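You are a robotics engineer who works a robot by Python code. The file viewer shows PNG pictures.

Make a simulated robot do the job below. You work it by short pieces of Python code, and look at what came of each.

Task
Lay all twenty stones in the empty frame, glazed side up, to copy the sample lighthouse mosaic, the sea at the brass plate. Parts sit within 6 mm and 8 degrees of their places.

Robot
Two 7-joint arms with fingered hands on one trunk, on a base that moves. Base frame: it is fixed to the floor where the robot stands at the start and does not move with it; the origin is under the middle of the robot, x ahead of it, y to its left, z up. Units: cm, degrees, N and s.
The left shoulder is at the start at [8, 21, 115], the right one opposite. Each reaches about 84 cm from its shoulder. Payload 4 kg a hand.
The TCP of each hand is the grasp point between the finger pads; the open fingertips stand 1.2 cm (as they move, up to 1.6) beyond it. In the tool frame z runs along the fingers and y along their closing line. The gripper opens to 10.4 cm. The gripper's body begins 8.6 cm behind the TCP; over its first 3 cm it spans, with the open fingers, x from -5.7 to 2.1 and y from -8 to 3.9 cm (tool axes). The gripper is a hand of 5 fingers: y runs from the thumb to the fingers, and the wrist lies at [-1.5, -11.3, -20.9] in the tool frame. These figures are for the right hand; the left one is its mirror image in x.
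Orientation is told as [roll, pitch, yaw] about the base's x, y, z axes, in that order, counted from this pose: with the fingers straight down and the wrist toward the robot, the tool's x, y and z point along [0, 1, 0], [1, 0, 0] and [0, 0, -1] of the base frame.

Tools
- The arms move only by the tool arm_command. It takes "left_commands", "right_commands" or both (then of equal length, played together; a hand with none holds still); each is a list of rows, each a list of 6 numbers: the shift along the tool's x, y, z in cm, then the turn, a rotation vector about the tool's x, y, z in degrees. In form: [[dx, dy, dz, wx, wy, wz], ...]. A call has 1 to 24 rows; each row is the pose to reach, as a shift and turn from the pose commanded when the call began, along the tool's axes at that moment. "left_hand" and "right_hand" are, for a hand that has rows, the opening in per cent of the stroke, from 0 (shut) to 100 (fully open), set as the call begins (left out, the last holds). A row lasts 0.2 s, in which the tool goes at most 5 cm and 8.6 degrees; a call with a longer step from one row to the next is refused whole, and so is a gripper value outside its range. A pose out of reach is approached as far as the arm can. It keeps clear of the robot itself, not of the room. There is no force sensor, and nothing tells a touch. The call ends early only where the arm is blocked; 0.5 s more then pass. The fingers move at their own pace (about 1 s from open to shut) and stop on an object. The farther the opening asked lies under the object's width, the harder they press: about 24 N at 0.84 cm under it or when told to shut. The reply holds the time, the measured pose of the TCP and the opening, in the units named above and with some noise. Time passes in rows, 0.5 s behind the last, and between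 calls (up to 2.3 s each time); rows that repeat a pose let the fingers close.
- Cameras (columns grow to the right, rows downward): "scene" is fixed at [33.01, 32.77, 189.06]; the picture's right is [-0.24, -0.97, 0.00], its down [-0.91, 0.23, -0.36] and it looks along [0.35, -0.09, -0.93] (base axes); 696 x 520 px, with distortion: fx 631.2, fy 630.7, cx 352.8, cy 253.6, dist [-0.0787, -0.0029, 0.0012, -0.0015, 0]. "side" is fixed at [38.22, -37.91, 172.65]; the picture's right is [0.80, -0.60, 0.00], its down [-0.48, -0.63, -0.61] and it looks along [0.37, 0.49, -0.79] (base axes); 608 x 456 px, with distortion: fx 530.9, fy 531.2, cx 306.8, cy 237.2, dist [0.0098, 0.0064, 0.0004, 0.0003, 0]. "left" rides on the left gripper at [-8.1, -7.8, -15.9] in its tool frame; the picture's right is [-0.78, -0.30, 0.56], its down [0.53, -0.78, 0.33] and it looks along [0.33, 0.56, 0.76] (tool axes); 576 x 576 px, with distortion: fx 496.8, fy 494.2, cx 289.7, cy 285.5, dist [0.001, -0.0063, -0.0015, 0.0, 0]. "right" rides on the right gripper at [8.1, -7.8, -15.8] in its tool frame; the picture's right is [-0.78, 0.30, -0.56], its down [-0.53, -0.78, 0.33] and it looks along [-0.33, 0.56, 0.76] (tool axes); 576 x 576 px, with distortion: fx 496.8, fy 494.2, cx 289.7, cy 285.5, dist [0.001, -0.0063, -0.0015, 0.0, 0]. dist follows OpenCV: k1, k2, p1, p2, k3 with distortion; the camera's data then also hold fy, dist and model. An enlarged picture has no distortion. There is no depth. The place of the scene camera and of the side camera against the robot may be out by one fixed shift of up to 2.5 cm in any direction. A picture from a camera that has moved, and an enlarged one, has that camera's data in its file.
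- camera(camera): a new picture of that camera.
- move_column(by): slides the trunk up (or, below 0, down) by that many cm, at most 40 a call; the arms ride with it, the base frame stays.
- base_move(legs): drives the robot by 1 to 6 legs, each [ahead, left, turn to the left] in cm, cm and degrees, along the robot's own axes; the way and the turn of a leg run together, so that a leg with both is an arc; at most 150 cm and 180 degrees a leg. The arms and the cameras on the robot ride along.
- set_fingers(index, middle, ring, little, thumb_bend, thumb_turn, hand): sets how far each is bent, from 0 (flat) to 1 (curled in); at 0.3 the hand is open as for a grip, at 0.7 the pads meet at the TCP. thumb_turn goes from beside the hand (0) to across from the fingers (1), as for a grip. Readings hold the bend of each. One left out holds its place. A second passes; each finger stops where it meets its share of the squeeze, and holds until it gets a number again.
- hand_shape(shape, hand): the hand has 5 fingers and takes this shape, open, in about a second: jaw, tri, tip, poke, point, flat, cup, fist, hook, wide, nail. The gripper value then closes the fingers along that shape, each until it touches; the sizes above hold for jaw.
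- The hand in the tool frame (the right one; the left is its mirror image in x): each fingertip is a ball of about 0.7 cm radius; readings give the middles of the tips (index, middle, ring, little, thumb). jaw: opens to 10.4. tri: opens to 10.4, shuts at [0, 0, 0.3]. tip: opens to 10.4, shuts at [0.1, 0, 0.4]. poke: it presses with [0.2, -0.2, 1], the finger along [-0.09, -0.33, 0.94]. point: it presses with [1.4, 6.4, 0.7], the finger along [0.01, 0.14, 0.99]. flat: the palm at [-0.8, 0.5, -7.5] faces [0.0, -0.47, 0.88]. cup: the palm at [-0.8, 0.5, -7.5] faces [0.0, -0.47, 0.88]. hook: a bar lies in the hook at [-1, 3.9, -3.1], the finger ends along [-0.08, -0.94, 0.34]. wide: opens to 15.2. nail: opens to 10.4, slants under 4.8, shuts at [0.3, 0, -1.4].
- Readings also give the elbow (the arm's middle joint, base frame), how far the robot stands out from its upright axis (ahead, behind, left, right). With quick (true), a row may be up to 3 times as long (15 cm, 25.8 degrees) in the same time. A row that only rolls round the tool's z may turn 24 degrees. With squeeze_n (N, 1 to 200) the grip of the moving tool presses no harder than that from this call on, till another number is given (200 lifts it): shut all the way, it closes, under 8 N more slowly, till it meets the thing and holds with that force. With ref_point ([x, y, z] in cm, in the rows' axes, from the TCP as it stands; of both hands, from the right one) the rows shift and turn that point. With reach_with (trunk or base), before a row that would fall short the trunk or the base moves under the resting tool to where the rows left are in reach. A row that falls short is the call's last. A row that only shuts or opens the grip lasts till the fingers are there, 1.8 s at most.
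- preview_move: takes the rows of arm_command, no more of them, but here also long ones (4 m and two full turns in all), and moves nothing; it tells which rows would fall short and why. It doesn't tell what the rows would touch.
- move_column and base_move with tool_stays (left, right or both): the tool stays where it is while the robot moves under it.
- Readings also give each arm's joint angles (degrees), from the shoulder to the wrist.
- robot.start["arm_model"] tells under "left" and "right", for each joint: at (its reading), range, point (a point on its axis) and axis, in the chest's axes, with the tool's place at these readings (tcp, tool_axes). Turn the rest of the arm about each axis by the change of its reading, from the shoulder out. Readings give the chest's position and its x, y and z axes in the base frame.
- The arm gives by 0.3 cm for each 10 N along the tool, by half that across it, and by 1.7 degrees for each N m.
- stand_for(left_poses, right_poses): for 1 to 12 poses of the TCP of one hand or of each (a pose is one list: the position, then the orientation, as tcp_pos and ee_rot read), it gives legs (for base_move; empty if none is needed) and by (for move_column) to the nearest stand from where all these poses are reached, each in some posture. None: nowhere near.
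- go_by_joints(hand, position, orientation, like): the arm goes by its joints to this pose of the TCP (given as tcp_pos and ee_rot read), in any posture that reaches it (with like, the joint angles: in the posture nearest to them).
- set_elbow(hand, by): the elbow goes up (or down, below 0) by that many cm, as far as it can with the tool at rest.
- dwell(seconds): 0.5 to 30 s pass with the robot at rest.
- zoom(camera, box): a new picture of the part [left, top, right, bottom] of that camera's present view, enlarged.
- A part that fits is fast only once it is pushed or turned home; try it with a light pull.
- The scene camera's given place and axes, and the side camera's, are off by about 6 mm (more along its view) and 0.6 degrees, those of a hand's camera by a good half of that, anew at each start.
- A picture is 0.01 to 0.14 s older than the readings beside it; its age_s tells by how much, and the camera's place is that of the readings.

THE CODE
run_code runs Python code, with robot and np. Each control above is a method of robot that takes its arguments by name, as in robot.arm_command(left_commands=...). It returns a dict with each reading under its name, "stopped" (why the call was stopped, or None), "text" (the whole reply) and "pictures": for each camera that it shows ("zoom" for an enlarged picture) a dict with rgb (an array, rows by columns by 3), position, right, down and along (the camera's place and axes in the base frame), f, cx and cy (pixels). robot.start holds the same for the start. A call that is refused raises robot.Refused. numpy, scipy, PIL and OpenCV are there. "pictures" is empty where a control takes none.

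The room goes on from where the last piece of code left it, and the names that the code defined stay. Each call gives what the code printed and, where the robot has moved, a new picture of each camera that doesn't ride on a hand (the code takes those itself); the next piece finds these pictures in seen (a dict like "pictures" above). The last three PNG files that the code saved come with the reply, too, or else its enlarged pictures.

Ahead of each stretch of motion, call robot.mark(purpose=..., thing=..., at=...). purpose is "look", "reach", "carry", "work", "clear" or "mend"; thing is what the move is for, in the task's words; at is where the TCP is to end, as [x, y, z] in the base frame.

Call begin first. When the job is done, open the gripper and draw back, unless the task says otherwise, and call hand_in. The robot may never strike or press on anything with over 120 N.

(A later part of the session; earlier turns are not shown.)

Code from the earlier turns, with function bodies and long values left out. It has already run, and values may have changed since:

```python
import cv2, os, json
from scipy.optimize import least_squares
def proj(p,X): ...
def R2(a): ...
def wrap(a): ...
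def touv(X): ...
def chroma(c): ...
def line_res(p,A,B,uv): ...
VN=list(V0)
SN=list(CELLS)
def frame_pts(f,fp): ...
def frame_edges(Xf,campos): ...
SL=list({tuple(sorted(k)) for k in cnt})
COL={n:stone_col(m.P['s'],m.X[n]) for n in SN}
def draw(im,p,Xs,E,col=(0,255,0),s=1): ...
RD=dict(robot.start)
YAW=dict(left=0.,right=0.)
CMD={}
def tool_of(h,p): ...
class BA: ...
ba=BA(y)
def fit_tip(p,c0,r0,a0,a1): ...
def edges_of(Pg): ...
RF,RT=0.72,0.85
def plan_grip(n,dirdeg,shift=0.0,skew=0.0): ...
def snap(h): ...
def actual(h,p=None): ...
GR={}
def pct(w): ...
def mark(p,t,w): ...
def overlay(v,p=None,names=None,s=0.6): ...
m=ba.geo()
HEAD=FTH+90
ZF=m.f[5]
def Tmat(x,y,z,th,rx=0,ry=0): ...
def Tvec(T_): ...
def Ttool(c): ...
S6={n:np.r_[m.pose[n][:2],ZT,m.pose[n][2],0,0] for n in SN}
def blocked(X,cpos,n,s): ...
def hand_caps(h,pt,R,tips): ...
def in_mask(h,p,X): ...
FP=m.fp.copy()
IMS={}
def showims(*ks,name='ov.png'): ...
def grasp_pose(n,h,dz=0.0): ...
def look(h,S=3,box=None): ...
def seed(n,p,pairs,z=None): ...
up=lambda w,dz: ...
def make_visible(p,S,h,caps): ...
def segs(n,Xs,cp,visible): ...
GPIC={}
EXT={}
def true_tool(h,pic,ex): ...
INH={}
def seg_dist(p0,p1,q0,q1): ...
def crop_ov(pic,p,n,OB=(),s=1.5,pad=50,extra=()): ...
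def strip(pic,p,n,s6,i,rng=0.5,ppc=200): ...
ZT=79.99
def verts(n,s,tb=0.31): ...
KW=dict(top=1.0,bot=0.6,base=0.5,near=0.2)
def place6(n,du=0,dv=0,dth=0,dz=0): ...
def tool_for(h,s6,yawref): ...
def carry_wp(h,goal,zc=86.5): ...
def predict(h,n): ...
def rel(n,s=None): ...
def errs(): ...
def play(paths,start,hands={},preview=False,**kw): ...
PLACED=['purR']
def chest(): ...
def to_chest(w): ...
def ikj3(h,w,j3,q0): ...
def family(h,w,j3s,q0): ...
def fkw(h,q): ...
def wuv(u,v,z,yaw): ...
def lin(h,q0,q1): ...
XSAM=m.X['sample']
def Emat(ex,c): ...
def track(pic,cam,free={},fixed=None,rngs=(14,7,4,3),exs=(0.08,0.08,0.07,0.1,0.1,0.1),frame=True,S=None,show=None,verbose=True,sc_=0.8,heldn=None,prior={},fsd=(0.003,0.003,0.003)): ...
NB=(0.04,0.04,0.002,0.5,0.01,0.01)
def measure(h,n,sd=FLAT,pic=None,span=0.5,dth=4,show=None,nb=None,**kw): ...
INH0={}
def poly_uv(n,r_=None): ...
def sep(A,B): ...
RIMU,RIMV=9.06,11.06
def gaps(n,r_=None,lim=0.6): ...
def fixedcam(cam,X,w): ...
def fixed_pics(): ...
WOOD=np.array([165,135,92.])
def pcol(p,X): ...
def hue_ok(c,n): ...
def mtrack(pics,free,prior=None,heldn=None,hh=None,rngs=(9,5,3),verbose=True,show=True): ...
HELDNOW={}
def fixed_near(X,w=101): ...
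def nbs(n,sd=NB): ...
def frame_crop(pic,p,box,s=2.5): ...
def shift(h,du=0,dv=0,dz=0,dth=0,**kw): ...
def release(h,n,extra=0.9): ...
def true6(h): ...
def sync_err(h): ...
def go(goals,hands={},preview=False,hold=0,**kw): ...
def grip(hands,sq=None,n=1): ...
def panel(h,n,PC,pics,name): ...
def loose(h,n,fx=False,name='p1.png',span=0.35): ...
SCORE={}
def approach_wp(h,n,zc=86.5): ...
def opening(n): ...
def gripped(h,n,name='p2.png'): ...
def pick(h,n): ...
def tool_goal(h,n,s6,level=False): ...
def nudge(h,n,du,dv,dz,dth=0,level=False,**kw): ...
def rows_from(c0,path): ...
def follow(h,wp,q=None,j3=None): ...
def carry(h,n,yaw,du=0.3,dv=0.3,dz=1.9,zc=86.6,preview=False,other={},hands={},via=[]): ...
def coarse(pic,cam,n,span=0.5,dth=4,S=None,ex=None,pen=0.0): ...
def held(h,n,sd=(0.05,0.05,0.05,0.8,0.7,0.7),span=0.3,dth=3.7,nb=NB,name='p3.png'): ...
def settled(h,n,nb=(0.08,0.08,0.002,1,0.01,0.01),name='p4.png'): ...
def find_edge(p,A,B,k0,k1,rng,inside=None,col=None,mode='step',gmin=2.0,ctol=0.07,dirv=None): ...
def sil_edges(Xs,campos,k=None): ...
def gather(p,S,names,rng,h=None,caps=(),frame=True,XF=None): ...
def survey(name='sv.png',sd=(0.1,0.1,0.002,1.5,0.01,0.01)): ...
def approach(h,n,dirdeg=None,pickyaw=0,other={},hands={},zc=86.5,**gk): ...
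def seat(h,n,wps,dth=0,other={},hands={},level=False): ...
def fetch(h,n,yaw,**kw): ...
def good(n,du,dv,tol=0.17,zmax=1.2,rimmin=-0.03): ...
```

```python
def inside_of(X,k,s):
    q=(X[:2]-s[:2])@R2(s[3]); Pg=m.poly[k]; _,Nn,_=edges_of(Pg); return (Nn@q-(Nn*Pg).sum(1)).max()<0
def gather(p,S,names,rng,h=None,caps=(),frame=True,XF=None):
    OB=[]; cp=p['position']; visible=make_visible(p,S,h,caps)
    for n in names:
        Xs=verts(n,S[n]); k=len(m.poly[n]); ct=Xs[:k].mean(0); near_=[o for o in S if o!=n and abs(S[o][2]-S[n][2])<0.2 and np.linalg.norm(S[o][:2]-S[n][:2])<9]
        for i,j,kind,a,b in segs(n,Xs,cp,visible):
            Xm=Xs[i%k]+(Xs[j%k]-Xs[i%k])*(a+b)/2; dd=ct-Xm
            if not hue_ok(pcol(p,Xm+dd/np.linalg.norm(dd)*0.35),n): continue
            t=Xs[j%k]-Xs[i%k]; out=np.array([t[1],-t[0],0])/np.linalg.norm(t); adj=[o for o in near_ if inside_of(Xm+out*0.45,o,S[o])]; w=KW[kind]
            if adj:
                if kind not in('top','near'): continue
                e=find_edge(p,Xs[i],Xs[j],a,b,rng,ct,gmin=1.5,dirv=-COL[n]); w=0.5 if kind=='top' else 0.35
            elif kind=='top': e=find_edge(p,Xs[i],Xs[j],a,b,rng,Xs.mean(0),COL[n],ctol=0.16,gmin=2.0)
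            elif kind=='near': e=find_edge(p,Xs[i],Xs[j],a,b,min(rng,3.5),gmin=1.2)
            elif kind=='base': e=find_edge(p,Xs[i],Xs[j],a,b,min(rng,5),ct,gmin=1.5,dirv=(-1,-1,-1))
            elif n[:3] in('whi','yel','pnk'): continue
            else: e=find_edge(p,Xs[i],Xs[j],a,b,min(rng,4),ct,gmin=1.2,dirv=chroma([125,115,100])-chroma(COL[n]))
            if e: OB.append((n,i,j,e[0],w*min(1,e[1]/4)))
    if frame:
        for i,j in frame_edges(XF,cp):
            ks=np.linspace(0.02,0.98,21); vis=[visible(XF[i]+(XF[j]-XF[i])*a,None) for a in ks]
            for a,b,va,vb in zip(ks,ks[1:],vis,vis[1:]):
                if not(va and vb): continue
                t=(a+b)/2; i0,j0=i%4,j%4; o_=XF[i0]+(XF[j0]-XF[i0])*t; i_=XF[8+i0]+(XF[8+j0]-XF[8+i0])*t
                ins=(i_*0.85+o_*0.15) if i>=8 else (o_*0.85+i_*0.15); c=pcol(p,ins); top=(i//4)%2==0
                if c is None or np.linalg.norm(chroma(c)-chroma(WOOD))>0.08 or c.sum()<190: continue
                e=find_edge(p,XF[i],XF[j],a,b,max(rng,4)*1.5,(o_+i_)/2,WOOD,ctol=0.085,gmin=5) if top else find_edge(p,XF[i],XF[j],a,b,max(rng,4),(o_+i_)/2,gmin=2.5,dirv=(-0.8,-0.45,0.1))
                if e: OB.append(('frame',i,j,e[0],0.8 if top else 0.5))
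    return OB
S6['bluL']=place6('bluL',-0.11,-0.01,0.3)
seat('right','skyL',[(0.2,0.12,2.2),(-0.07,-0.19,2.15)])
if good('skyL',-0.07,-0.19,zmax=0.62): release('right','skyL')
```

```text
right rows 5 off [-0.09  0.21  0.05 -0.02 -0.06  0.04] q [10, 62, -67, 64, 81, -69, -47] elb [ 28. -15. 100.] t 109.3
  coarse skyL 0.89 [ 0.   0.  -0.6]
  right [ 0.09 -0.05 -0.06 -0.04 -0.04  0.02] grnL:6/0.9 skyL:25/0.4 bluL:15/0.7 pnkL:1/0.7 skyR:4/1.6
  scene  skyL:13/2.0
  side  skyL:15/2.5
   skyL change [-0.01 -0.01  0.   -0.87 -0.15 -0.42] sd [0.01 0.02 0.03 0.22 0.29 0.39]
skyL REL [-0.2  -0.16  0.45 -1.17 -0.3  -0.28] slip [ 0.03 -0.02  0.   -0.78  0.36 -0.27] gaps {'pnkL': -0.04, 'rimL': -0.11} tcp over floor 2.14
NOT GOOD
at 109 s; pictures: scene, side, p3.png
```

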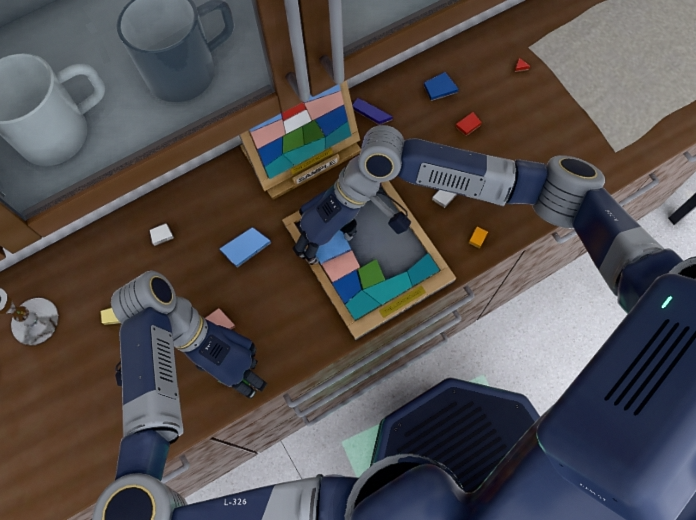

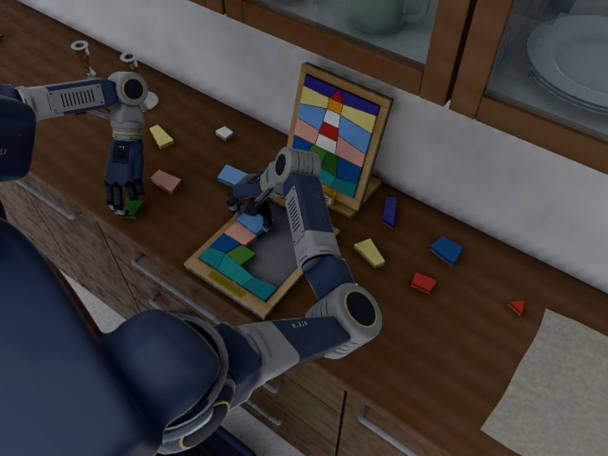

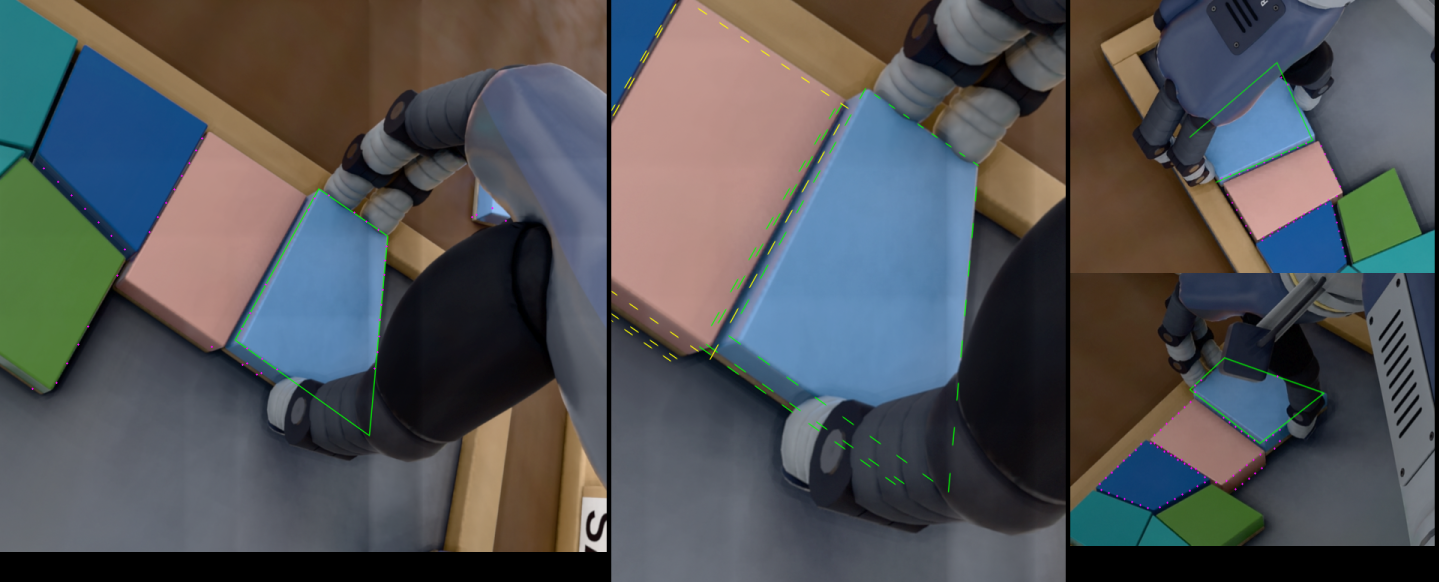

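```python
def cam_coarse(h,pic,skip=()):
    p=ba.cam(dict(cam=h,p=pic,tag='_',stand=0),ba.d,ba.sh,ba.st,{}); cp=p['position']; vis=make_visible(p,S6,h,hand_caps(h,*tool_of(h,pic),RD[h+'_fingertips'])); Pp=[];Nn=[];Wt=[]
    def add(A,B,k,w):
        t=np.diff(proj(p,[A+(B-A)*(k-0.02),A+(B-A)*(k+0.02)]),axis=0)[0]; t/=np.linalg.norm(t); Pp.append(A+(B-A)*k); Nn.append([t[1],-t[0]]); Wt.append(w)
    for n in SN:
        if n in skip or n in HELDNOW.values(): continue
        Xs=verts(n,S6[n])
        for i,j,kind,a,b in segs(n,Xs,cp,vis): add(Xs[i],Xs[j],(a+b)/2,KW[kind])
    XF=frame_pts(m.f,FP)
    for i,j in frame_edges(XF,cp):
        for k in np.linspace(0.03,0.97,36):
            if vis(XF[i]+(XF[j]-XF[i])*k,None): add(XF[i],XF[j],k,1.3)
    if len(Pp)<15: return np.zeros(6)
    Pp=np.array(Pp);Nn=np.array(Nn);Wt=np.array(Wt); im=cv2.GaussianBlur(np.sqrt(pic['rgb'].astype(np.float32)),(0,0),2.0); gx=cv2.Sobel(im,-1,1,0)/8; gy=cv2.Sobel(im,-1,0,1)/8
    g1=np.arange(-9,10)*0.035; D=np.stack(np.meshgrid(g1,g1,[-0.14,-0.07,0,0.07,0.14]),-1).reshape(-1,3)
    uv=proj(p,(Pp[None]-D[:,None]).reshape(-1,3)).reshape(len(D),-1,2).astype(np.float32)
    g=cv2.remap(gx,uv[...,0],uv[...,1],cv2.INTER_LINEAR)*Nn[None,:,0,None]+cv2.remap(gy,uv[...,0],uv[...,1],cv2.INTER_LINEAR)*Nn[None,:,1,None]
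    s0=(np.tanh(np.linalg.norm(g,axis=2)/0.5)*Wt).sum(1)/Wt.sum()-0.5*(D**2).sum(1); return np.r_[D[s0.argmax()],0,0,0]
import inspect
def mtrack(pics,free,prior=None,heldn=None,hh=None,rngs=(9,5,3),verbose=True,show=True,ex0=None):
    S=dict(S6); prior=prior or {}; cs=list(pics); hs=[c for c in cs if c in YAW]; fn=list(free); nh=6*len(hs)
    S0_={n:np.array(prior.get(n,S[n])) for n in fn}; z=np.r_[np.zeros(nh),np.concatenate([S[n]-S0_[n] for n in fn]) if fn else []]
    if ex0 is not None: z[:6]=ex0
    sd=np.r_[np.tile((0.1,0.1,0.08,0.1,0.1,0.1),len(hs)),np.concatenate([free[n] for n in fn]) if fn else []]
    camf=lambda c,z: ba.cam(dict(cam=c,p=pics[c],tag='_',stand=0),ba.d,ba.sh,ba.st,{'_':z[6*hs.index(c):6*hs.index(c)+6]} if c in hs else {})
    caps=[]
    for h in YAW: caps+=hand_caps(h,*tool_of(h,pics[h] if h in pics else snap(h)),RD[h+'_fingertips'])
    c0=camf(hh,0*z)['position'] if hh else None; XF=frame_pts(m.f,FP)
    def pose(z,k,n):
        s=S0_[n]+z[nh+6*k:nh+6*k+6]
        if n==heldn: i=6*hs.index(hh); t=Tvec(Emat(z[i:i+6],c0)@Tmat(*s)); t[3]=s[3]+wrap(t[3]-s[3]); return t
        return s
    for k,n in enumerate(fn): S[n]=pose(z,k,n)
    for rng in rngs:
        OBS={}
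        for c in cs:
            p=camf(c,z); h=c if c in hs else None
            OB=gather(p,S,fn+[n for n in SN if n not in fn and h and n not in HELDNOW.values()],rng if h else min(rng,6),h,caps,bool(h),XF)
            if h:
                vis=make_visible(p,S,h,caps)
                for va,vb in SL:
                    i,j=VN.index(va),VN.index(vb)
                    for a,b in((0.15,0.5),(0.5,0.85)):
                        if vis(XSAM[i]+(XSAM[j]-XSAM[i])*a,None) and vis(XSAM[i]+(XSAM[j]-XSAM[i])*b,None):
                            e=find_edge(p,XSAM[i],XSAM[j],a,b,max(rng,4),mode='dark',gmin=0.5)
                            if e: OB.append(('sample',i,j,e[0],0.35))
            if OB: OBS[c]=(OB,np.array([o[3] for o in OB]),np.array([o[4]*(1 if o[0] in free or o[0]=='frame' else 0.5) for o in OB]))
        used=set(o[0] for c in OBS for o in OBS[c][0]); XS={n:(XF if n=='frame' else XSAM if n=='sample' else verts(n,S[n])) for n in used|set(fn)}
        keys=list(XS); off=dict(zip(keys,np.cumsum([0]+[len(XS[k]) for k in keys]))); IJ={c:np.array([[off[o[0]]+o[1],off[o[0]]+o[2]] for o in OBS[c][0]]) for c in OBS}; cache={}
        def f(z,parts=False):
            for k,n in enumerate(fn):
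                key=(n,z[nh+6*k:nh+6*k+6].tobytes(),z[:nh].tobytes() if n==heldn else 0)
                if key not in cache: cache[key]=verts(n,pose(z,k,n))
                XS[n]=cache[key]
            XX=np.vstack([XS[k] for k in keys]); out={}
            for c,(OB,UV,Wt) in OBS.items():
                e=line_res(camf(c,z),XX[IJ[c][:,0]],XX[IJ[c][:,1]],UV)
                if parts: out[c]=e; continue
                e=e*Wt/max(0.8 if c in hs else 0.6,rng/6); out[c]=np.sign(e)*np.sqrt(2.25*np.log1p(e*e/2.25))
            return out if parts else np.concatenate(list(out.values())+[z/sd])
        sol=least_squares(f,z,x_scale=sd,max_nfev=15); z=sol.x
        for k,n in enumerate(fn): S[n]=pose(z,k,n)
    post=np.sqrt(np.diag(np.linalg.inv(sol.jac.T@sol.jac))); E=f(z,True); PC={c:camf(c,z) for c in cs}
    for i,h in enumerate(hs): EXT[h]=z[6*i:6*i+6].copy(); GPIC[h]=pics[h]
    if verbose:
        for c in OBS:
            OB=OBS[c][0]; nm=[n for n in keys if sum(o[0]==n for o in OB)>2 and (c in hs or n==fn[0])]
            print(' ',c,EXT[c][:3].round(2) if c in hs else '',' '.join('%s:%d/%.1f'%(n,sum(o[0]==n for o in OB),np.median([abs(r) for o,r in zip(OB,E[c]) if o[0]==n])) for n in nm),end=';')
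        print()
        for k,n in enumerate(fn):
            dz=z[nh+6*k:nh+6*k+6]
            if np.abs(dz[:2]).max()>0.06 or abs(dz[3])>0.8: print('  ',n,'change',dz.round(2))
    if show:
        for c in cs:
            s_=0.55 if c in hs else 0.8; im=cv2.resize(pics[c]['rgb'],None,fx=s_,fy=s_,interpolation=cv2.INTER_AREA); im=(255*(im/255.)**0.8).astype(np.uint8)
            for n in fn[:1]:
                Xs=verts(n,S[n]); draw(im,PC[c],Xs,[e for e in sil_edges(Xs,PC[c]['position']) if e[2] in('top','near')],(0,255,0),s_)
            for o in (OBS[c][0] if c in OBS else []): cv2.circle(im,tuple(((o[3]+0.5)*s_).astype(int).tolist()),1,(255,0,255),-1)
            IMS[c]=im
    S6.update(S); return PC
def held(h,n,sd=(0.05,0.05,0.05,0.8,0.9,0.9),span=0.3,dth=3.7,nb=NB,name='p3.png'):
    Tt=Ttool(actual(h)); a=Tvec(Tt@INH[h]); a0=Tvec(Tt@INH0[h]); a[[2,4,5]]=0.5*(a+a0)[[2,4,5]]; S6[n]=a.copy()
    pics={h:look(h)}; pics.update(fixed_near(a[:3])); S6[n]=coarse(pics[h],h,n,span,dth,pen=0.6); a[[0,1,3]]=0.5*(a+S6[n])[[0,1,3]]
    PC=mtrack(pics,{n:sd,**nbs(n,nb)},prior={n:a},heldn=n,hh=h,ex0=cam_coarse(h,pics[h])); INH[h]=np.linalg.inv(true_tool(h,pics[h],EXT[h]))@Tmat(*S6[n]); sync_err(h)
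    print(n,'REL',rel(n).round(2),'slip',Tvec(np.linalg.inv(INH0[h])@INH[h]).round(2),'gaps',gaps(n),'tcp over floor %.2f'%(true6(h)[2]-ZF)); panel(h,n,PC,pics,name)
def settled(h,n,nb=(0.08,0.08,0.002,1,0.01,0.01),name='p4.png'):
    S6[n][2]=ZF; S6[n][4:]=0; a=S6[n].copy(); HELDNOW.pop(h,None)
    pics={h:look(h)}; pics.update(fixed_near(a[:3])); ex0=cam_coarse(h,pics[h],[n]); S6[n]=coarse(pics[h],h,n,0.4,3.8,pen=0.2,ex=ex0)
    PC=mtrack(pics,{n:(0.2,0.2,0.004,2,0.03,0.03),**nbs(n,nb)},prior={n:a},hh=h,ex0=ex0); sync_err(h)
    if n not in PLACED: PLACED.append(n)
    print(n,'SETTLED',rel(n).round(2),'gaps',gaps(n)); panel(h,n,PC,pics,name)
def loose(h,n,fx=True,name='p1.png',span=0.35):
    a=S6[n].copy(); pics={h:look(h)}
    if fx: pics.update(fixed_near(a[:3]))
    s=coarse(pics[h],h,n,span,2.3); ex0=np.r_[-(s-a)[:2],0,0,0,0]
    if np.linalg.norm(ex0)>0.33 or abs(s[3]-a[3])>1.5: S6[n]=s; ex0*=0
    PC=mtrack(pics,{n:(0.04,0.04,0.002,1,0.01,0.01)},prior={n:S6[n].copy()},hh=h,ex0=ex0); sync_err(h)
    print(n,'tcp over counter %.2f'%(true6(h)[2]-ZT),'hand off grasp',(true6(h)-grasp_pose(n,h)).round(2))
    if name: panel(h,n,PC,pics,name)
def gripped(h,n,name='p2.png'):
    a=actual(h); a0=S6[n].copy(); a0[:2]+=R2(a[3])@[-0.12,0]; S6[n]=a0.copy()
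    pics={h:look(h)}; pics.update(fixed_near(a0[:3])); ex0=cam_coarse(h,pics[h],[n]); ex0=ex0 if ex0.any() else EXT[h]; S6[n]=coarse(pics[h],h,n,0.42,4.3,ex=ex0)
    PC=mtrack(pics,{n:(0.2,0.2,0.015,3,0.4,0.4)},prior={n:a0},hh=h,ex0=ex0); sync_err(h); t=np.array(RD[h+'_fingertips'])
    INH[h]=np.linalg.inv(true_tool(h,pics[h],EXT[h]))@Tmat(*S6[n]); INH0[h]=INH[h].copy(); HELDNOW[h]=n
    print(n,'IN HAND',INH[h][:3,3].round(2),'tips',t[[0,1,4]].tolist(),'span-w %.2f'%((t[0,1]+t[1,1])/2-t[4,1]-GR[n]['w'])); panel(h,n,PC,pics,name)
pics,dF,SS=(lambda: (lambda pics:(pics,[ (track(pics[c],c,{},rngs=(10,5,3),exs=(1e-3,)*6,fixed=[],fsd=(0.3,0.3,1.0),verbose=False),track.dF.round(3))[1] for c in pics],None))(fixed_pics()))()
print('frame shift',dF)
S6['pnkL']=place6('pnkL',-0.03,-0.14,-0.3)
held('right','skyL',nb=(0.1,0.1,0.002,1,0.01,0.01)); print(rel('pnkL').round(2),rel('bluL').round(2))
```

```text
frame shift [array([-0.022,  0.001, -0.04 ]), array([-0.01 ,  0.005,  0.044])]
  coarse skyL 0.89 [0. 0. 0.]
  right [ 0.15 -0.24  0.04] grnL:15/1.8 frame:10/0.1 pnkL:30/0.3 skyR:6/0.9 bluL:14/0.3 skyL:28/0.3;  scene  skyL:12/1.1;  side  skyL:23/0.5;
   bluL change [ 0.09  0.02 -0.    0.09 -0.   -0.  ]
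   pnkL change [ 0.05 -0.13 -0.   -0.26 -0.   -0.  ]
skyL REL [ 0.01 -0.13  0.53 -0.83 -0.45  0.75] slip [ 0.03 -0.   -0.01 -0.38 -0.63 -0.1 ] gaps {'pnkL': 0.08, 'rimL': 0.1} tcp over floor 2.23
[ 0.11 -0.13 -0.   -0.56 -0.   -0.  ] [-0.08  0.06 -0.    0.06 -0.    0.  ]
at 109 s; pictures: p3.png
```

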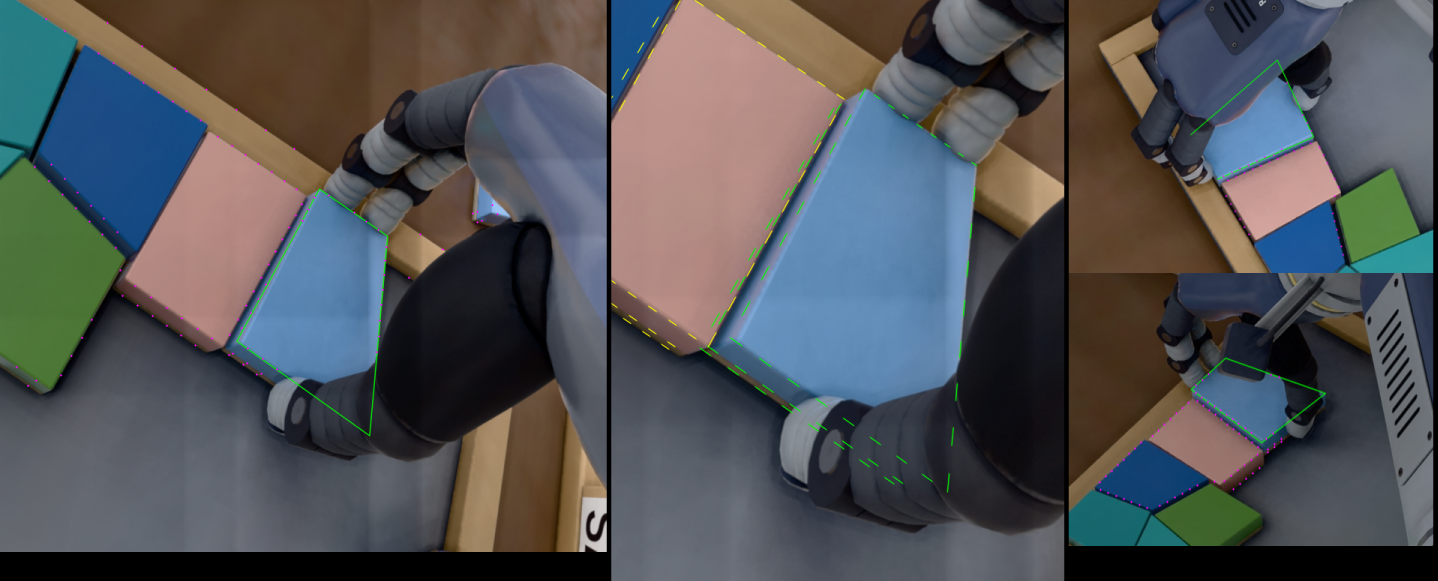

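```python
release('right','skyL')
```

```text
coarse skyL 0.97 [0.   0.06 0.6 ]
  right [ 0.15 -0.24  0.05] grnL:14/1.5 frame:10/0.2 pnkL:30/0.6 skyR:4/0.7 bluL:14/0.3 skyL:34/0.3;  scene  skyL:18/0.1;  side  skyL:26/0.2;
   skyL change [ 0.07  0.06 -0.    1.    0.   -0.  ]
skyL SETTLED [-0.03 -0.05 -0.    0.18  0.   -0.  ] gaps {'pnkL': 0.12, 'rimL': 0.08}
at 111 s; pictures: scene, side, p4.png
```

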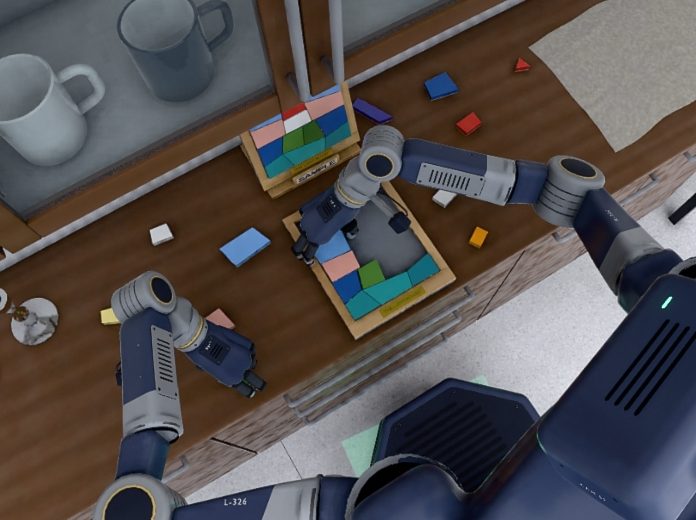

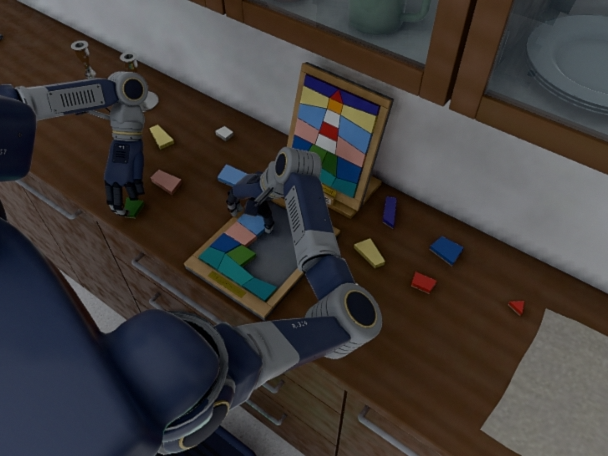

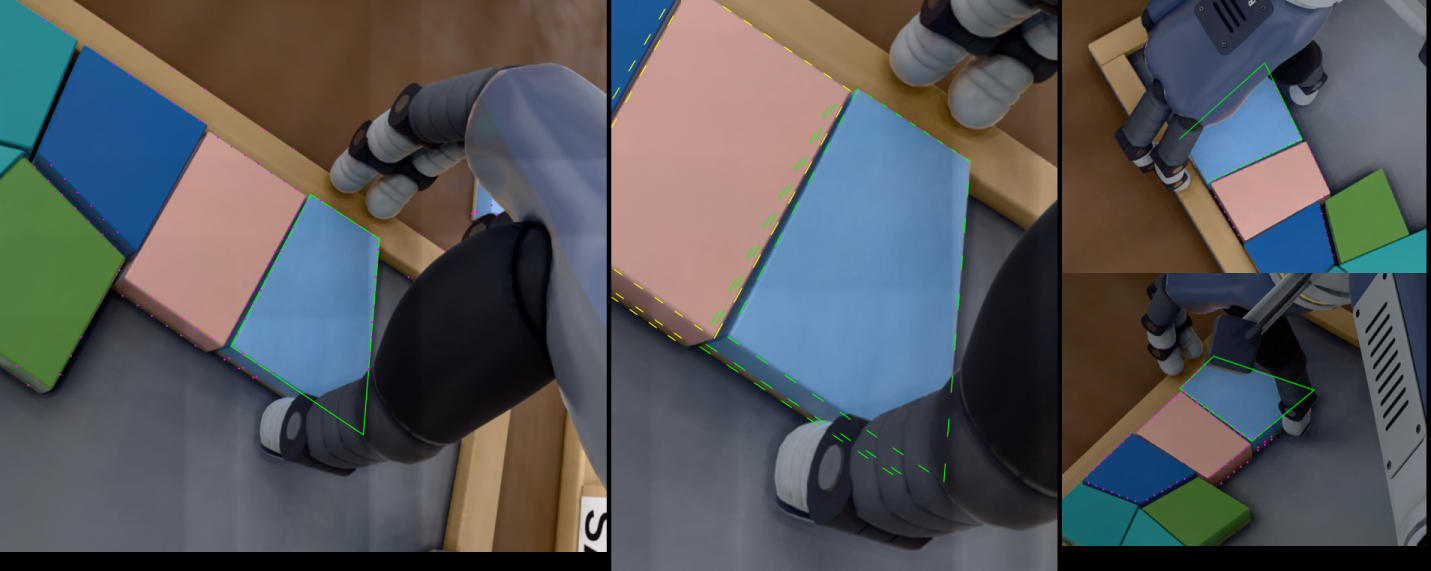

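```python
import inspect
for n in m.poly:
    print(n, np.round(m.cen[n],2), (m.poly[n]+m.cen[n]).round(2).tolist())
print(RIMU,RIMV,RF,RT)
print({h:(touv([CMD[h][:3]])[0].round(1),round(CMD[h][3]-HEAD)) for h in CMD})
```

```text
teaL [-6.51 -9.18] [[-8.94, -10.94], [-3.58, -10.94], [-5.04, -6.86], [-8.94, -7.65]]
teaM [-0.61 -9.1 ] [[-3.46, -10.94], [2.96, -10.94], [3.73, -8.05], [-4.92, -6.87]]
teaR [ 6.34 -9.28] [[3.07, -10.94], [8.94, -10.94], [8.94, -7.07], [3.84, -8.05]]
bluL [-6.77 -5.01] [[-8.94, -7.53], [-5.04, -6.75], [-3.88, -3.06], [-8.94, -3.06]]
grnL [-2.26 -5.1 ] [[-4.93, -6.75], [-0.64, -7.34], [0.13, -3.06], [-3.76, -3.06]]
grnD [ 1.58 -5.55] [[-0.54, -7.35], [3.73, -7.94], [2.75, -3.06], [0.25, -3.06]]
bluR [ 6.03 -5.2 ] [[3.84, -7.94], [8.94, -6.95], [8.94, -3.06], [2.87, -3.06]]
pnkL [-6.07 -1.02] [[-8.94, -2.94], [-3.25, -2.94], [-2.86, 0.55], [-8.94, 1.14]]
pnkR [ 5.28 -1.04] [[2.25, -2.94], [8.94, -2.94], [8.94, 0.15], [1.76, 1.43]]
whiB [-0.5  -1.53] [[-3.14, -2.94], [2.14, -2.94], [1.82, -0.05], [-2.82, -0.05]]
redQ [-0.5   1.46] [[-2.81, 0.05], [1.81, 0.05], [1.48, 2.94], [-2.48, 2.94]]
whiS [-0.5   4.46] [[-2.47, 3.06], [1.47, 3.06], [1.15, 5.94], [-2.15, 5.94]]
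skyL [-5.49  3.11] [[-8.94, 1.25], [-2.85, 0.66], [-2.26, 5.93], [-8.94, 4.43]]
skyR [5.27 3.19] [[1.75, 1.55], [8.94, 0.27], [8.94, 4.95], [1.26, 5.94]]
oran [-0.5  7.2] [[-2.14, 6.06], [1.14, 6.06], [1.14, 8.35], [-2.14, 8.35]]
yelL [-5.89  6.83] [[-8.94, 4.54], [-2.26, 6.04], [-2.26, 8.35], [-8.94, 8.5]]
yelR [5.42 7.09] [[1.25, 6.05], [8.94, 5.06], [8.94, 8.94], [1.25, 8.35]]
purL [-5.12  9.78] [[-8.94, 8.61], [-2.23, 8.46], [-0.6, 10.94], [-8.94, 10.94]]
purR [4.46 9.87] [[1.23, 8.46], [8.94, 9.05], [8.94, 10.94], [-0.4, 10.94]]
redT [-0.5   9.27] [[-2.1, 8.46], [1.1, 8.46], [-0.5, 10.9]]
9.06 11.06 0.72 0.85
{'left': (array([-31.5,  -9. ,  84. ]), -152), 'right': (array([-5.9,  2.8, 83.3]), 89)}
at 111 s; pictures: none, as the robot has not moved
```

```python
def pv(h,n,dirdeg,pickyaw,placeyaw,pre=[],**gk):
    GR[n]=plan_grip(n,dirdeg,**gk); GR[n]['pickyaw']=pickyaw
    g=grasp_pose(n,h); s=place6(n); xy=s[:2]+R2(s[3])@GR[n]['c']; y=s[3]+90+GR[n]['rel']; y=HEAD+placeyaw+wrap(y-HEAD-placeyaw)
    p=np.r_[xy,ZF+2.7,y,0,0]; up=lambda w:np.r_[w[:2],86.5,w[3:]]
    print(n,dirdeg,{k:np.round(v,2) for k,v in GR[n].items()},'pick',round(g[3]-HEAD),'place',round(y-HEAD))
    print(go({h:[up(CMD[h])]+pre+[up(g),g,up(g),up(p),p]},preview=True))
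    return g,p
pv('right','whiB',-90,114,-83); pv('right','whiB',90,-80,83); pv('right','whiB',0,197,0);
```

```text
whiB -90 {'c': array([-0.04, -0.  ]), 'rel': np.float64(-83.67), 'w': np.float64(5.02), 'wedge': np.float64(12.67), 's': np.float64(0.0), 'marg': array([-1.7,  1.2]), 'pickyaw': np.int64(114)} pick 113 place -84
every row is in reach
whiB 90 {'c': array([ 0.04, -0.  ]), 'rel': np.float64(83.67), 'w': np.float64(5.02), 'wedge': np.float64(12.67), 's': np.float64(0.0), 'marg': array([-1.2,  1.7]), 'pickyaw': np.int64(-80)} pick -80 place 84
every row is in reach
whiB 0 {'c': array([0.  , 0.03]), 'rel': np.float64(0.0), 'w': np.float64(2.89), 'wedge': np.float64(0.0), 's': np.float64(0.0), 'marg': array([-2.3,  2.3]), 'pickyaw': np.int64(197)} pick 197 place 0
every row is in reach
at 111 s; pictures: scene, side
```

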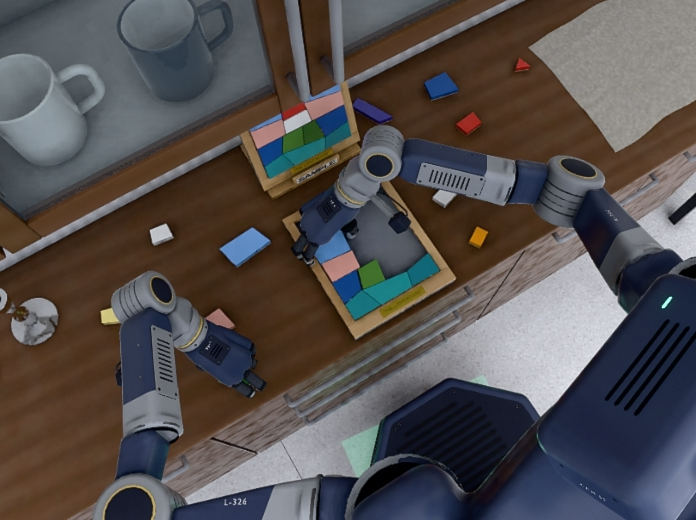

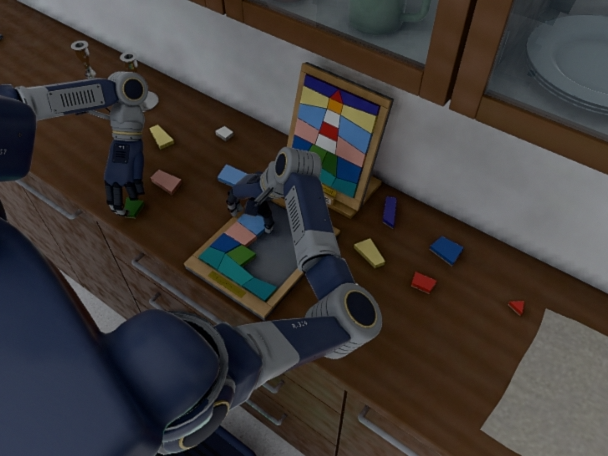

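```python
approach('right','whiB',-90,114)
```

```text
whiB pick yaw 113 every row is in reach
right rows 9 off [-0.17 -0.16 -0.12 -0.07 -0.1   0.06] q [38, 62, -66, 63, 92, -98, -90] elb [ 40. -21. 101.] t 113.1
  coarse whiB 0.97 [-0.33  0.    0.  ]
  right [ 0.28 -0.03  0.15] whiB:36/0.4 frame:11/0.3 skyL:10/0.1 pnkL:5/0.3 oran:26/0.2;  scene  whiB:15/0.6;  side  whiB:38/0.4;
whiB tcp over counter 4.09 hand off grasp [ 0.15 -0.22  2.41 -0.26  0.07  0.03]
at 113 s; pictures: scene, side, p1.png
```

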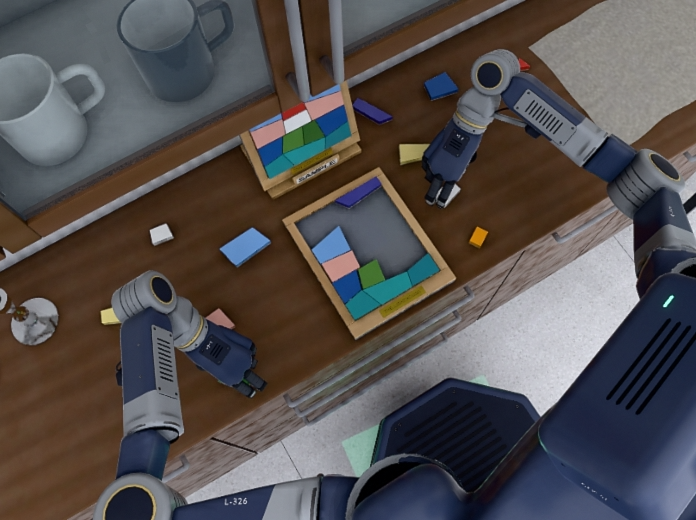

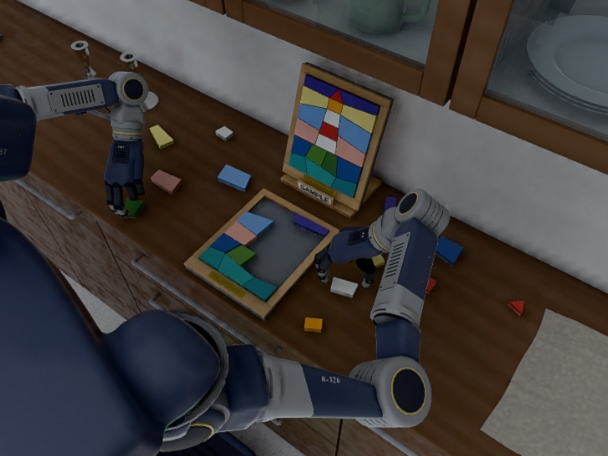

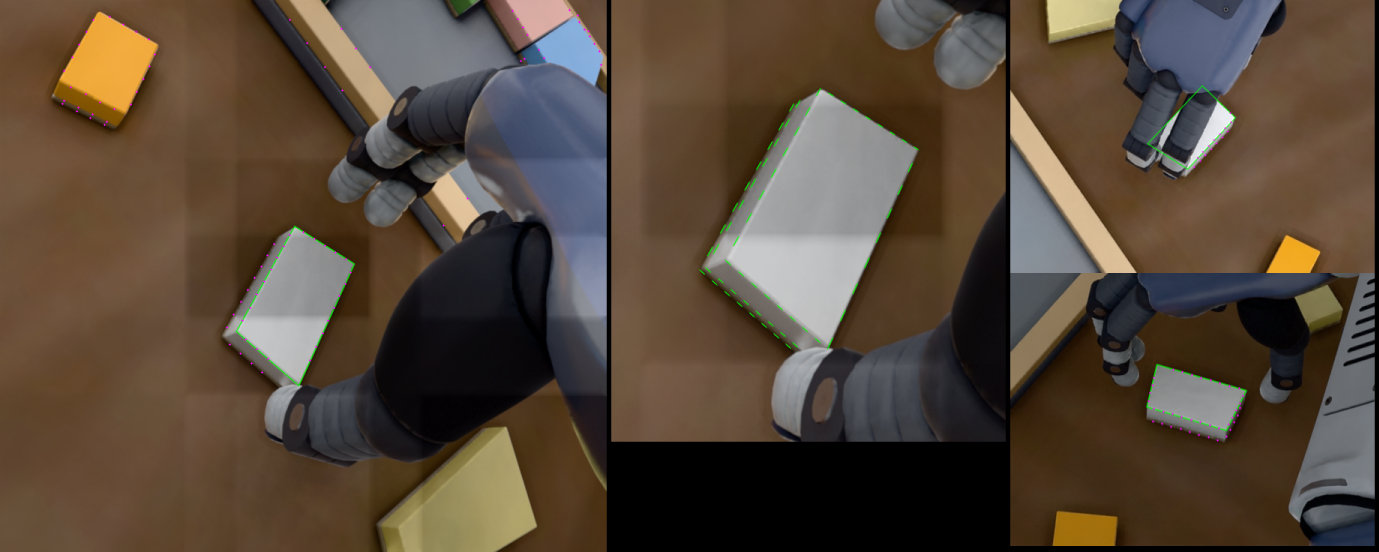

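```python
survey()
loose('left','grnD',name=None); fetch('left','grnD',0)
```

```text
purR [ 0.06 -0.09  1.87] {'rimR': 0.03, 'rimT': 0.06}
  teaL [-0.07 -0.05  0.64] {'teaM': -0.01, 'bluL': 0.19, 'grnL': 0.2, 'rimL': 0.03, 'rimB': 0.04}
  teaM [-0.15 -0.11  0.02] {'teaL': -0.01, 'teaR': 0.08, 'bluL': 0.29, 'grnL': 0.03, 'rimB': 0.0}
  teaR [-0.15 -0.08 -0.62] {'teaM': 0.08, 'rimR': 0.25, 'rimB': 0.01}
  bluL [-0.09  0.05  0.27] {'teaL': 0.19, 'teaM': 0.29, 'grnL': 0.31, 'pnkL': -0.07, 'rimL': 0.02}
  grnL [ 0.03 -0.22  0.11] {'teaL': 0.2, 'teaM': 0.03, 'bluL': 0.31, 'pnkL': 0.2}
  pnkL [ 0.1  -0.1  -0.59] {'bluL': -0.07, 'grnL': 0.2, 'skyL': 0.09, 'rimL': 0.2}
  skyL [-0.04 -0.07  0.16] {'pnkL': 0.09, 'rimL': 0.07}
  coarse grnD 0.94 [-0.12  0.09  0.  ]
  left [ 0.22 -0.03  0.12] grnD:53/0.2;  side  grnD:30/0.2;
   grnD change [ 0.12 -0.02 -0.   -0.08 -0.    0.  ]
grnD tcp over counter 4.17 hand off grasp [ 0.06  0.18  2.49  0.36 -0.18 -0.01]
left rows 3 off [-0.14 -0.06 -0.15 -0.2  -0.28 -0.14] q [56, 81, -104, 71, 111, -101, -137] elb [-46. -26. 111.] t 113.9
  coarse grnD 0.92 [-0.09  0.15  0.  ]
  left [0.09 0.01 0.16] grnD:59/0.2;  scene  ;  side  grnD:3/0.2;
grnD tcp over counter 1.70 hand off grasp [-0.03 -0.07  0.02 -0.2  -0.31 -0.1 ]
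  coarse grnD 0.92 [-0.06 -0.12  1.2 ]
  left [0.08 0.   0.11] grnD:43/0.3;  scene  ;  side  grnD:3/0.1;
   grnD change [-0.09 -0.09 -0.    0.89 -0.09 -0.35]
grnD IN HAND [-0.03 -0.26  1.68] tips [[-0.83, 2.75, 0.39], [0.92, 2.62, 0.41], [0.03, -2.86, 0.31]] span-w 0.95
(20, 'every row is in reach')
left rows 20 off [-0.03 -0.21 -0.08 -0.19  0.1   0.38] q [15, 78, -102, 107, 37, -86, 97] elb [-29. -13. 109.] t 120.5
  coarse grnD 0.87 [-0.06  0.   -1.8 ]
  left [-0.02 -0.01  0.06] teaR:17/0.3 teaM:7/0.2 frame:28/0.6 pnkL:3/0.3 skyL:5/0.4 grnD:41/0.3 purR:37/0.4;  scene  ;  side  ;
grnD REL [ 0.42  0.06  1.8  -1.67 -0.27  0.76] slip [-0.04 -0.08 -0.07 -1.62 -0.61 -0.45] gaps {'teaM': 0.3, 'teaR': 0.1, 'grnL': 0.36} tcp over floor 3.54
at 120 s; pictures: scene, side, sv.png, p2.png, p3.png
```

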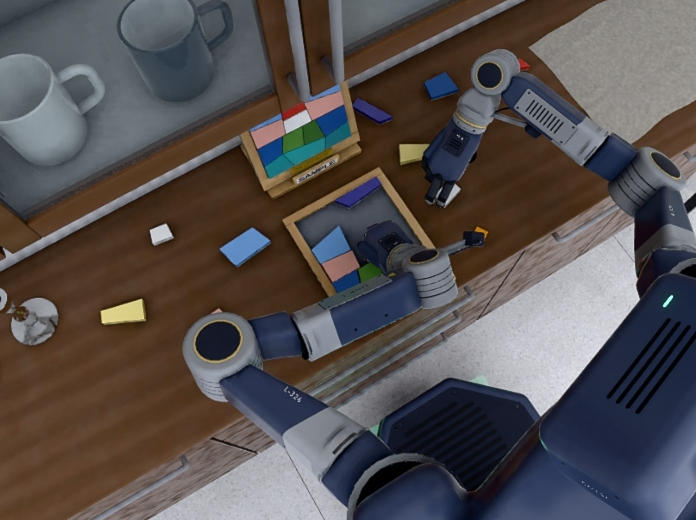

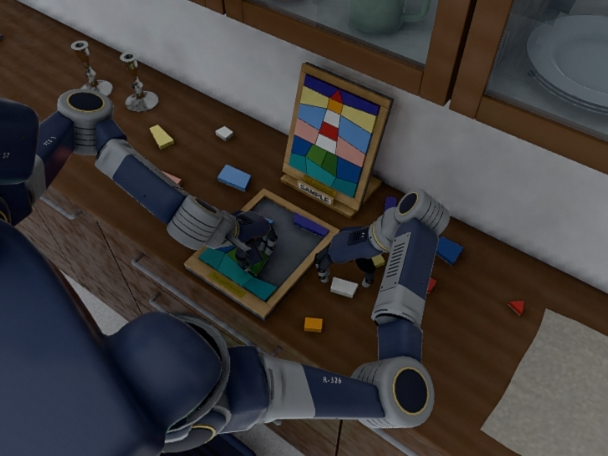

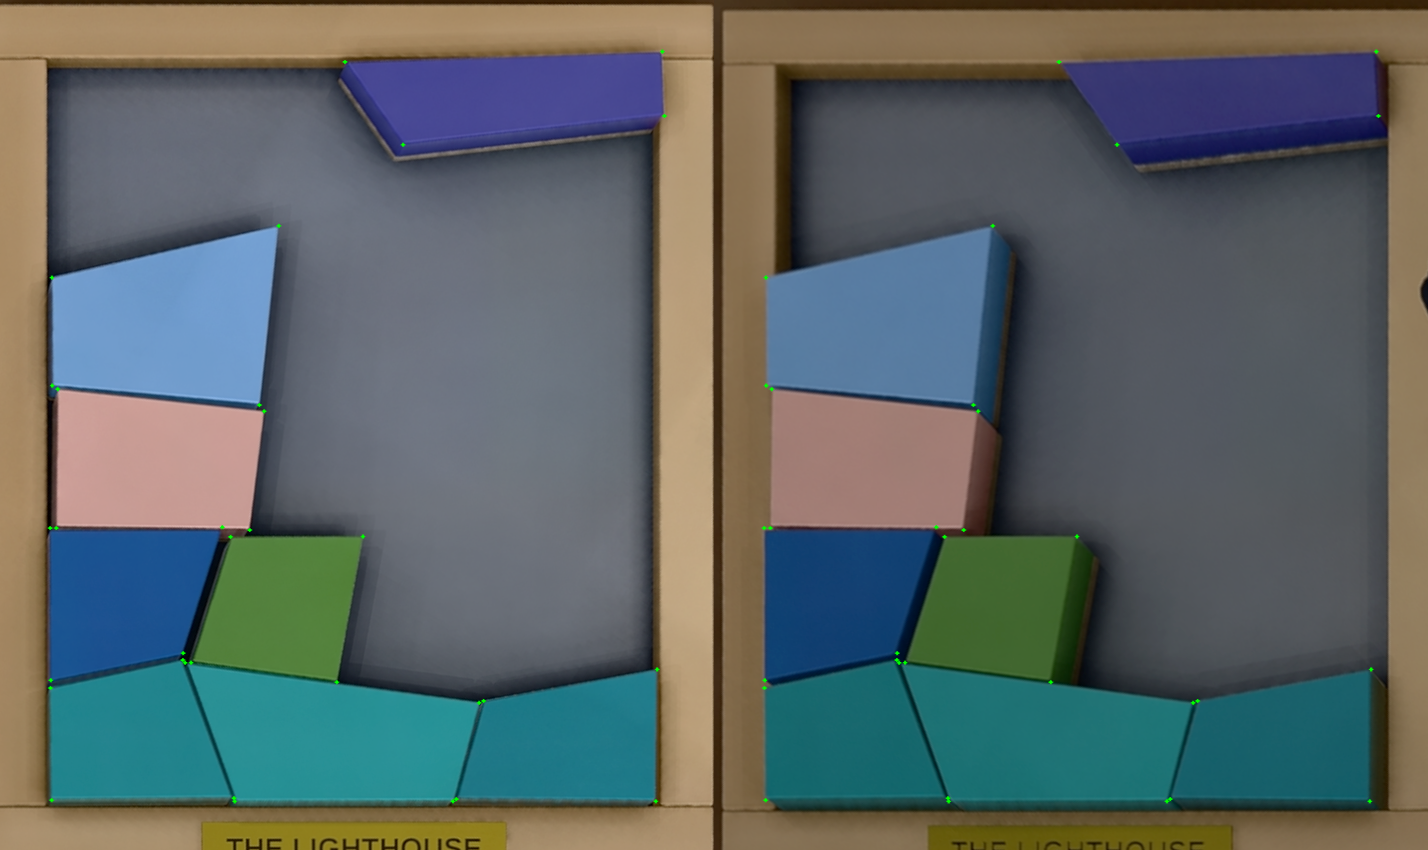

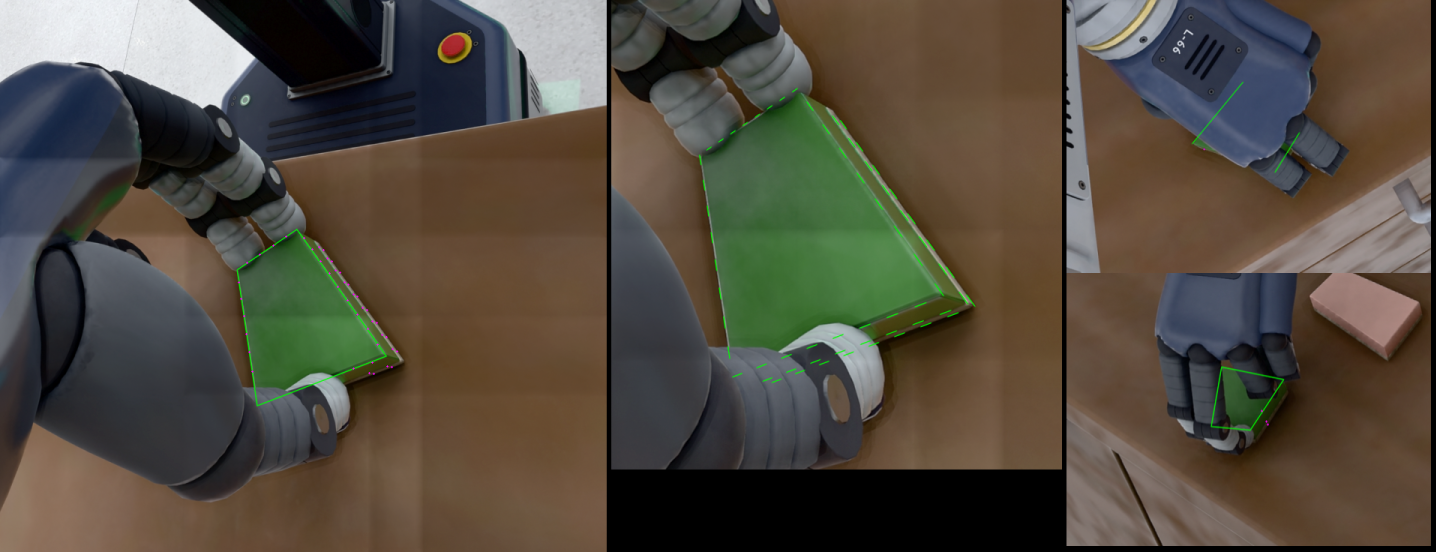

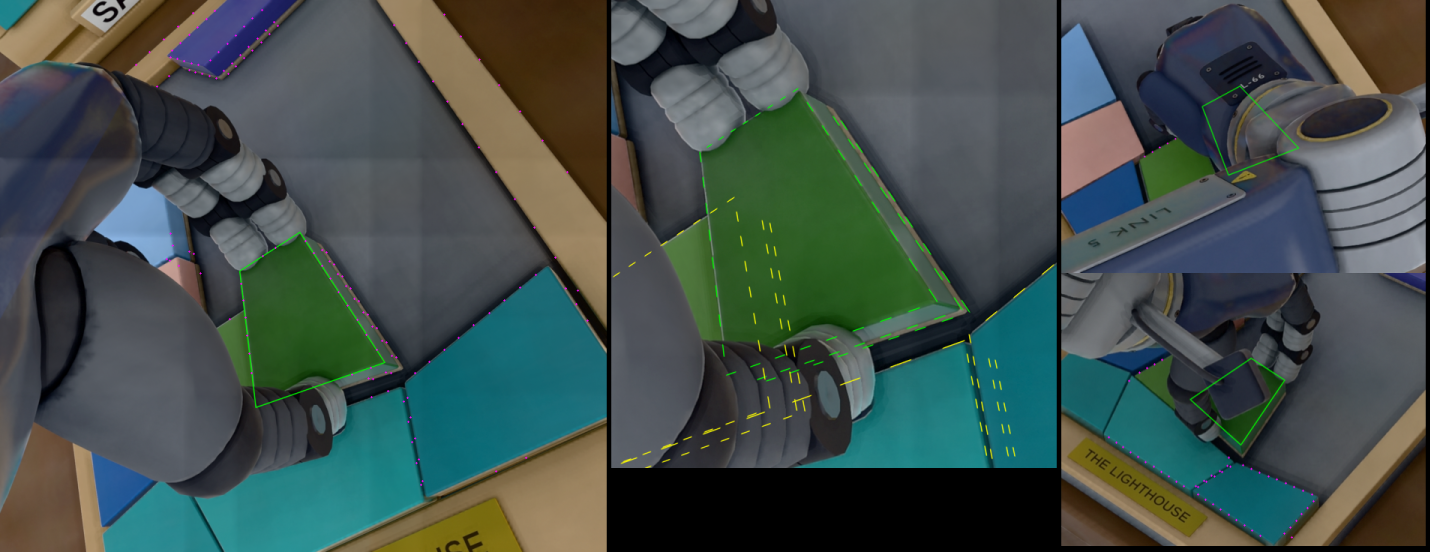

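```python
seat('left','grnD',[(0.2,0.12,2.78),(-0.17,-0.14,2.75)])
good('grnD',-0.17,-0.14)
```

```text
left rows 4 off [ 0.15 -0.14 -0.12 -0.05  0.28 -0.32] q [16, 77, -104, 107, 36, -86, 99] elb [-30. -13. 109.] t 122.3
  coarse grnD 0.91 [ 0.   -0.06  1.2 ]
  left [-0.1   0.13  0.  ] teaR:14/0.0 teaM:7/0.5 frame:13/0.2 pnkL:8/0.2 skyL:3/0.1 grnD:41/0.2 purR:26/0.3;  scene  ;  side  ;
grnD REL [-0.11 -0.1   0.89  1.04 -0.71  0.78] slip [ 0.01 -0.08 -0.08 -0.61 -0.53 -0.61] gaps {'teaM': 0.07, 'teaR': 0.11, 'grnL': -0.07} tcp over floor 2.64
good
at 122 s; pictures: scene, side, p3.png
```

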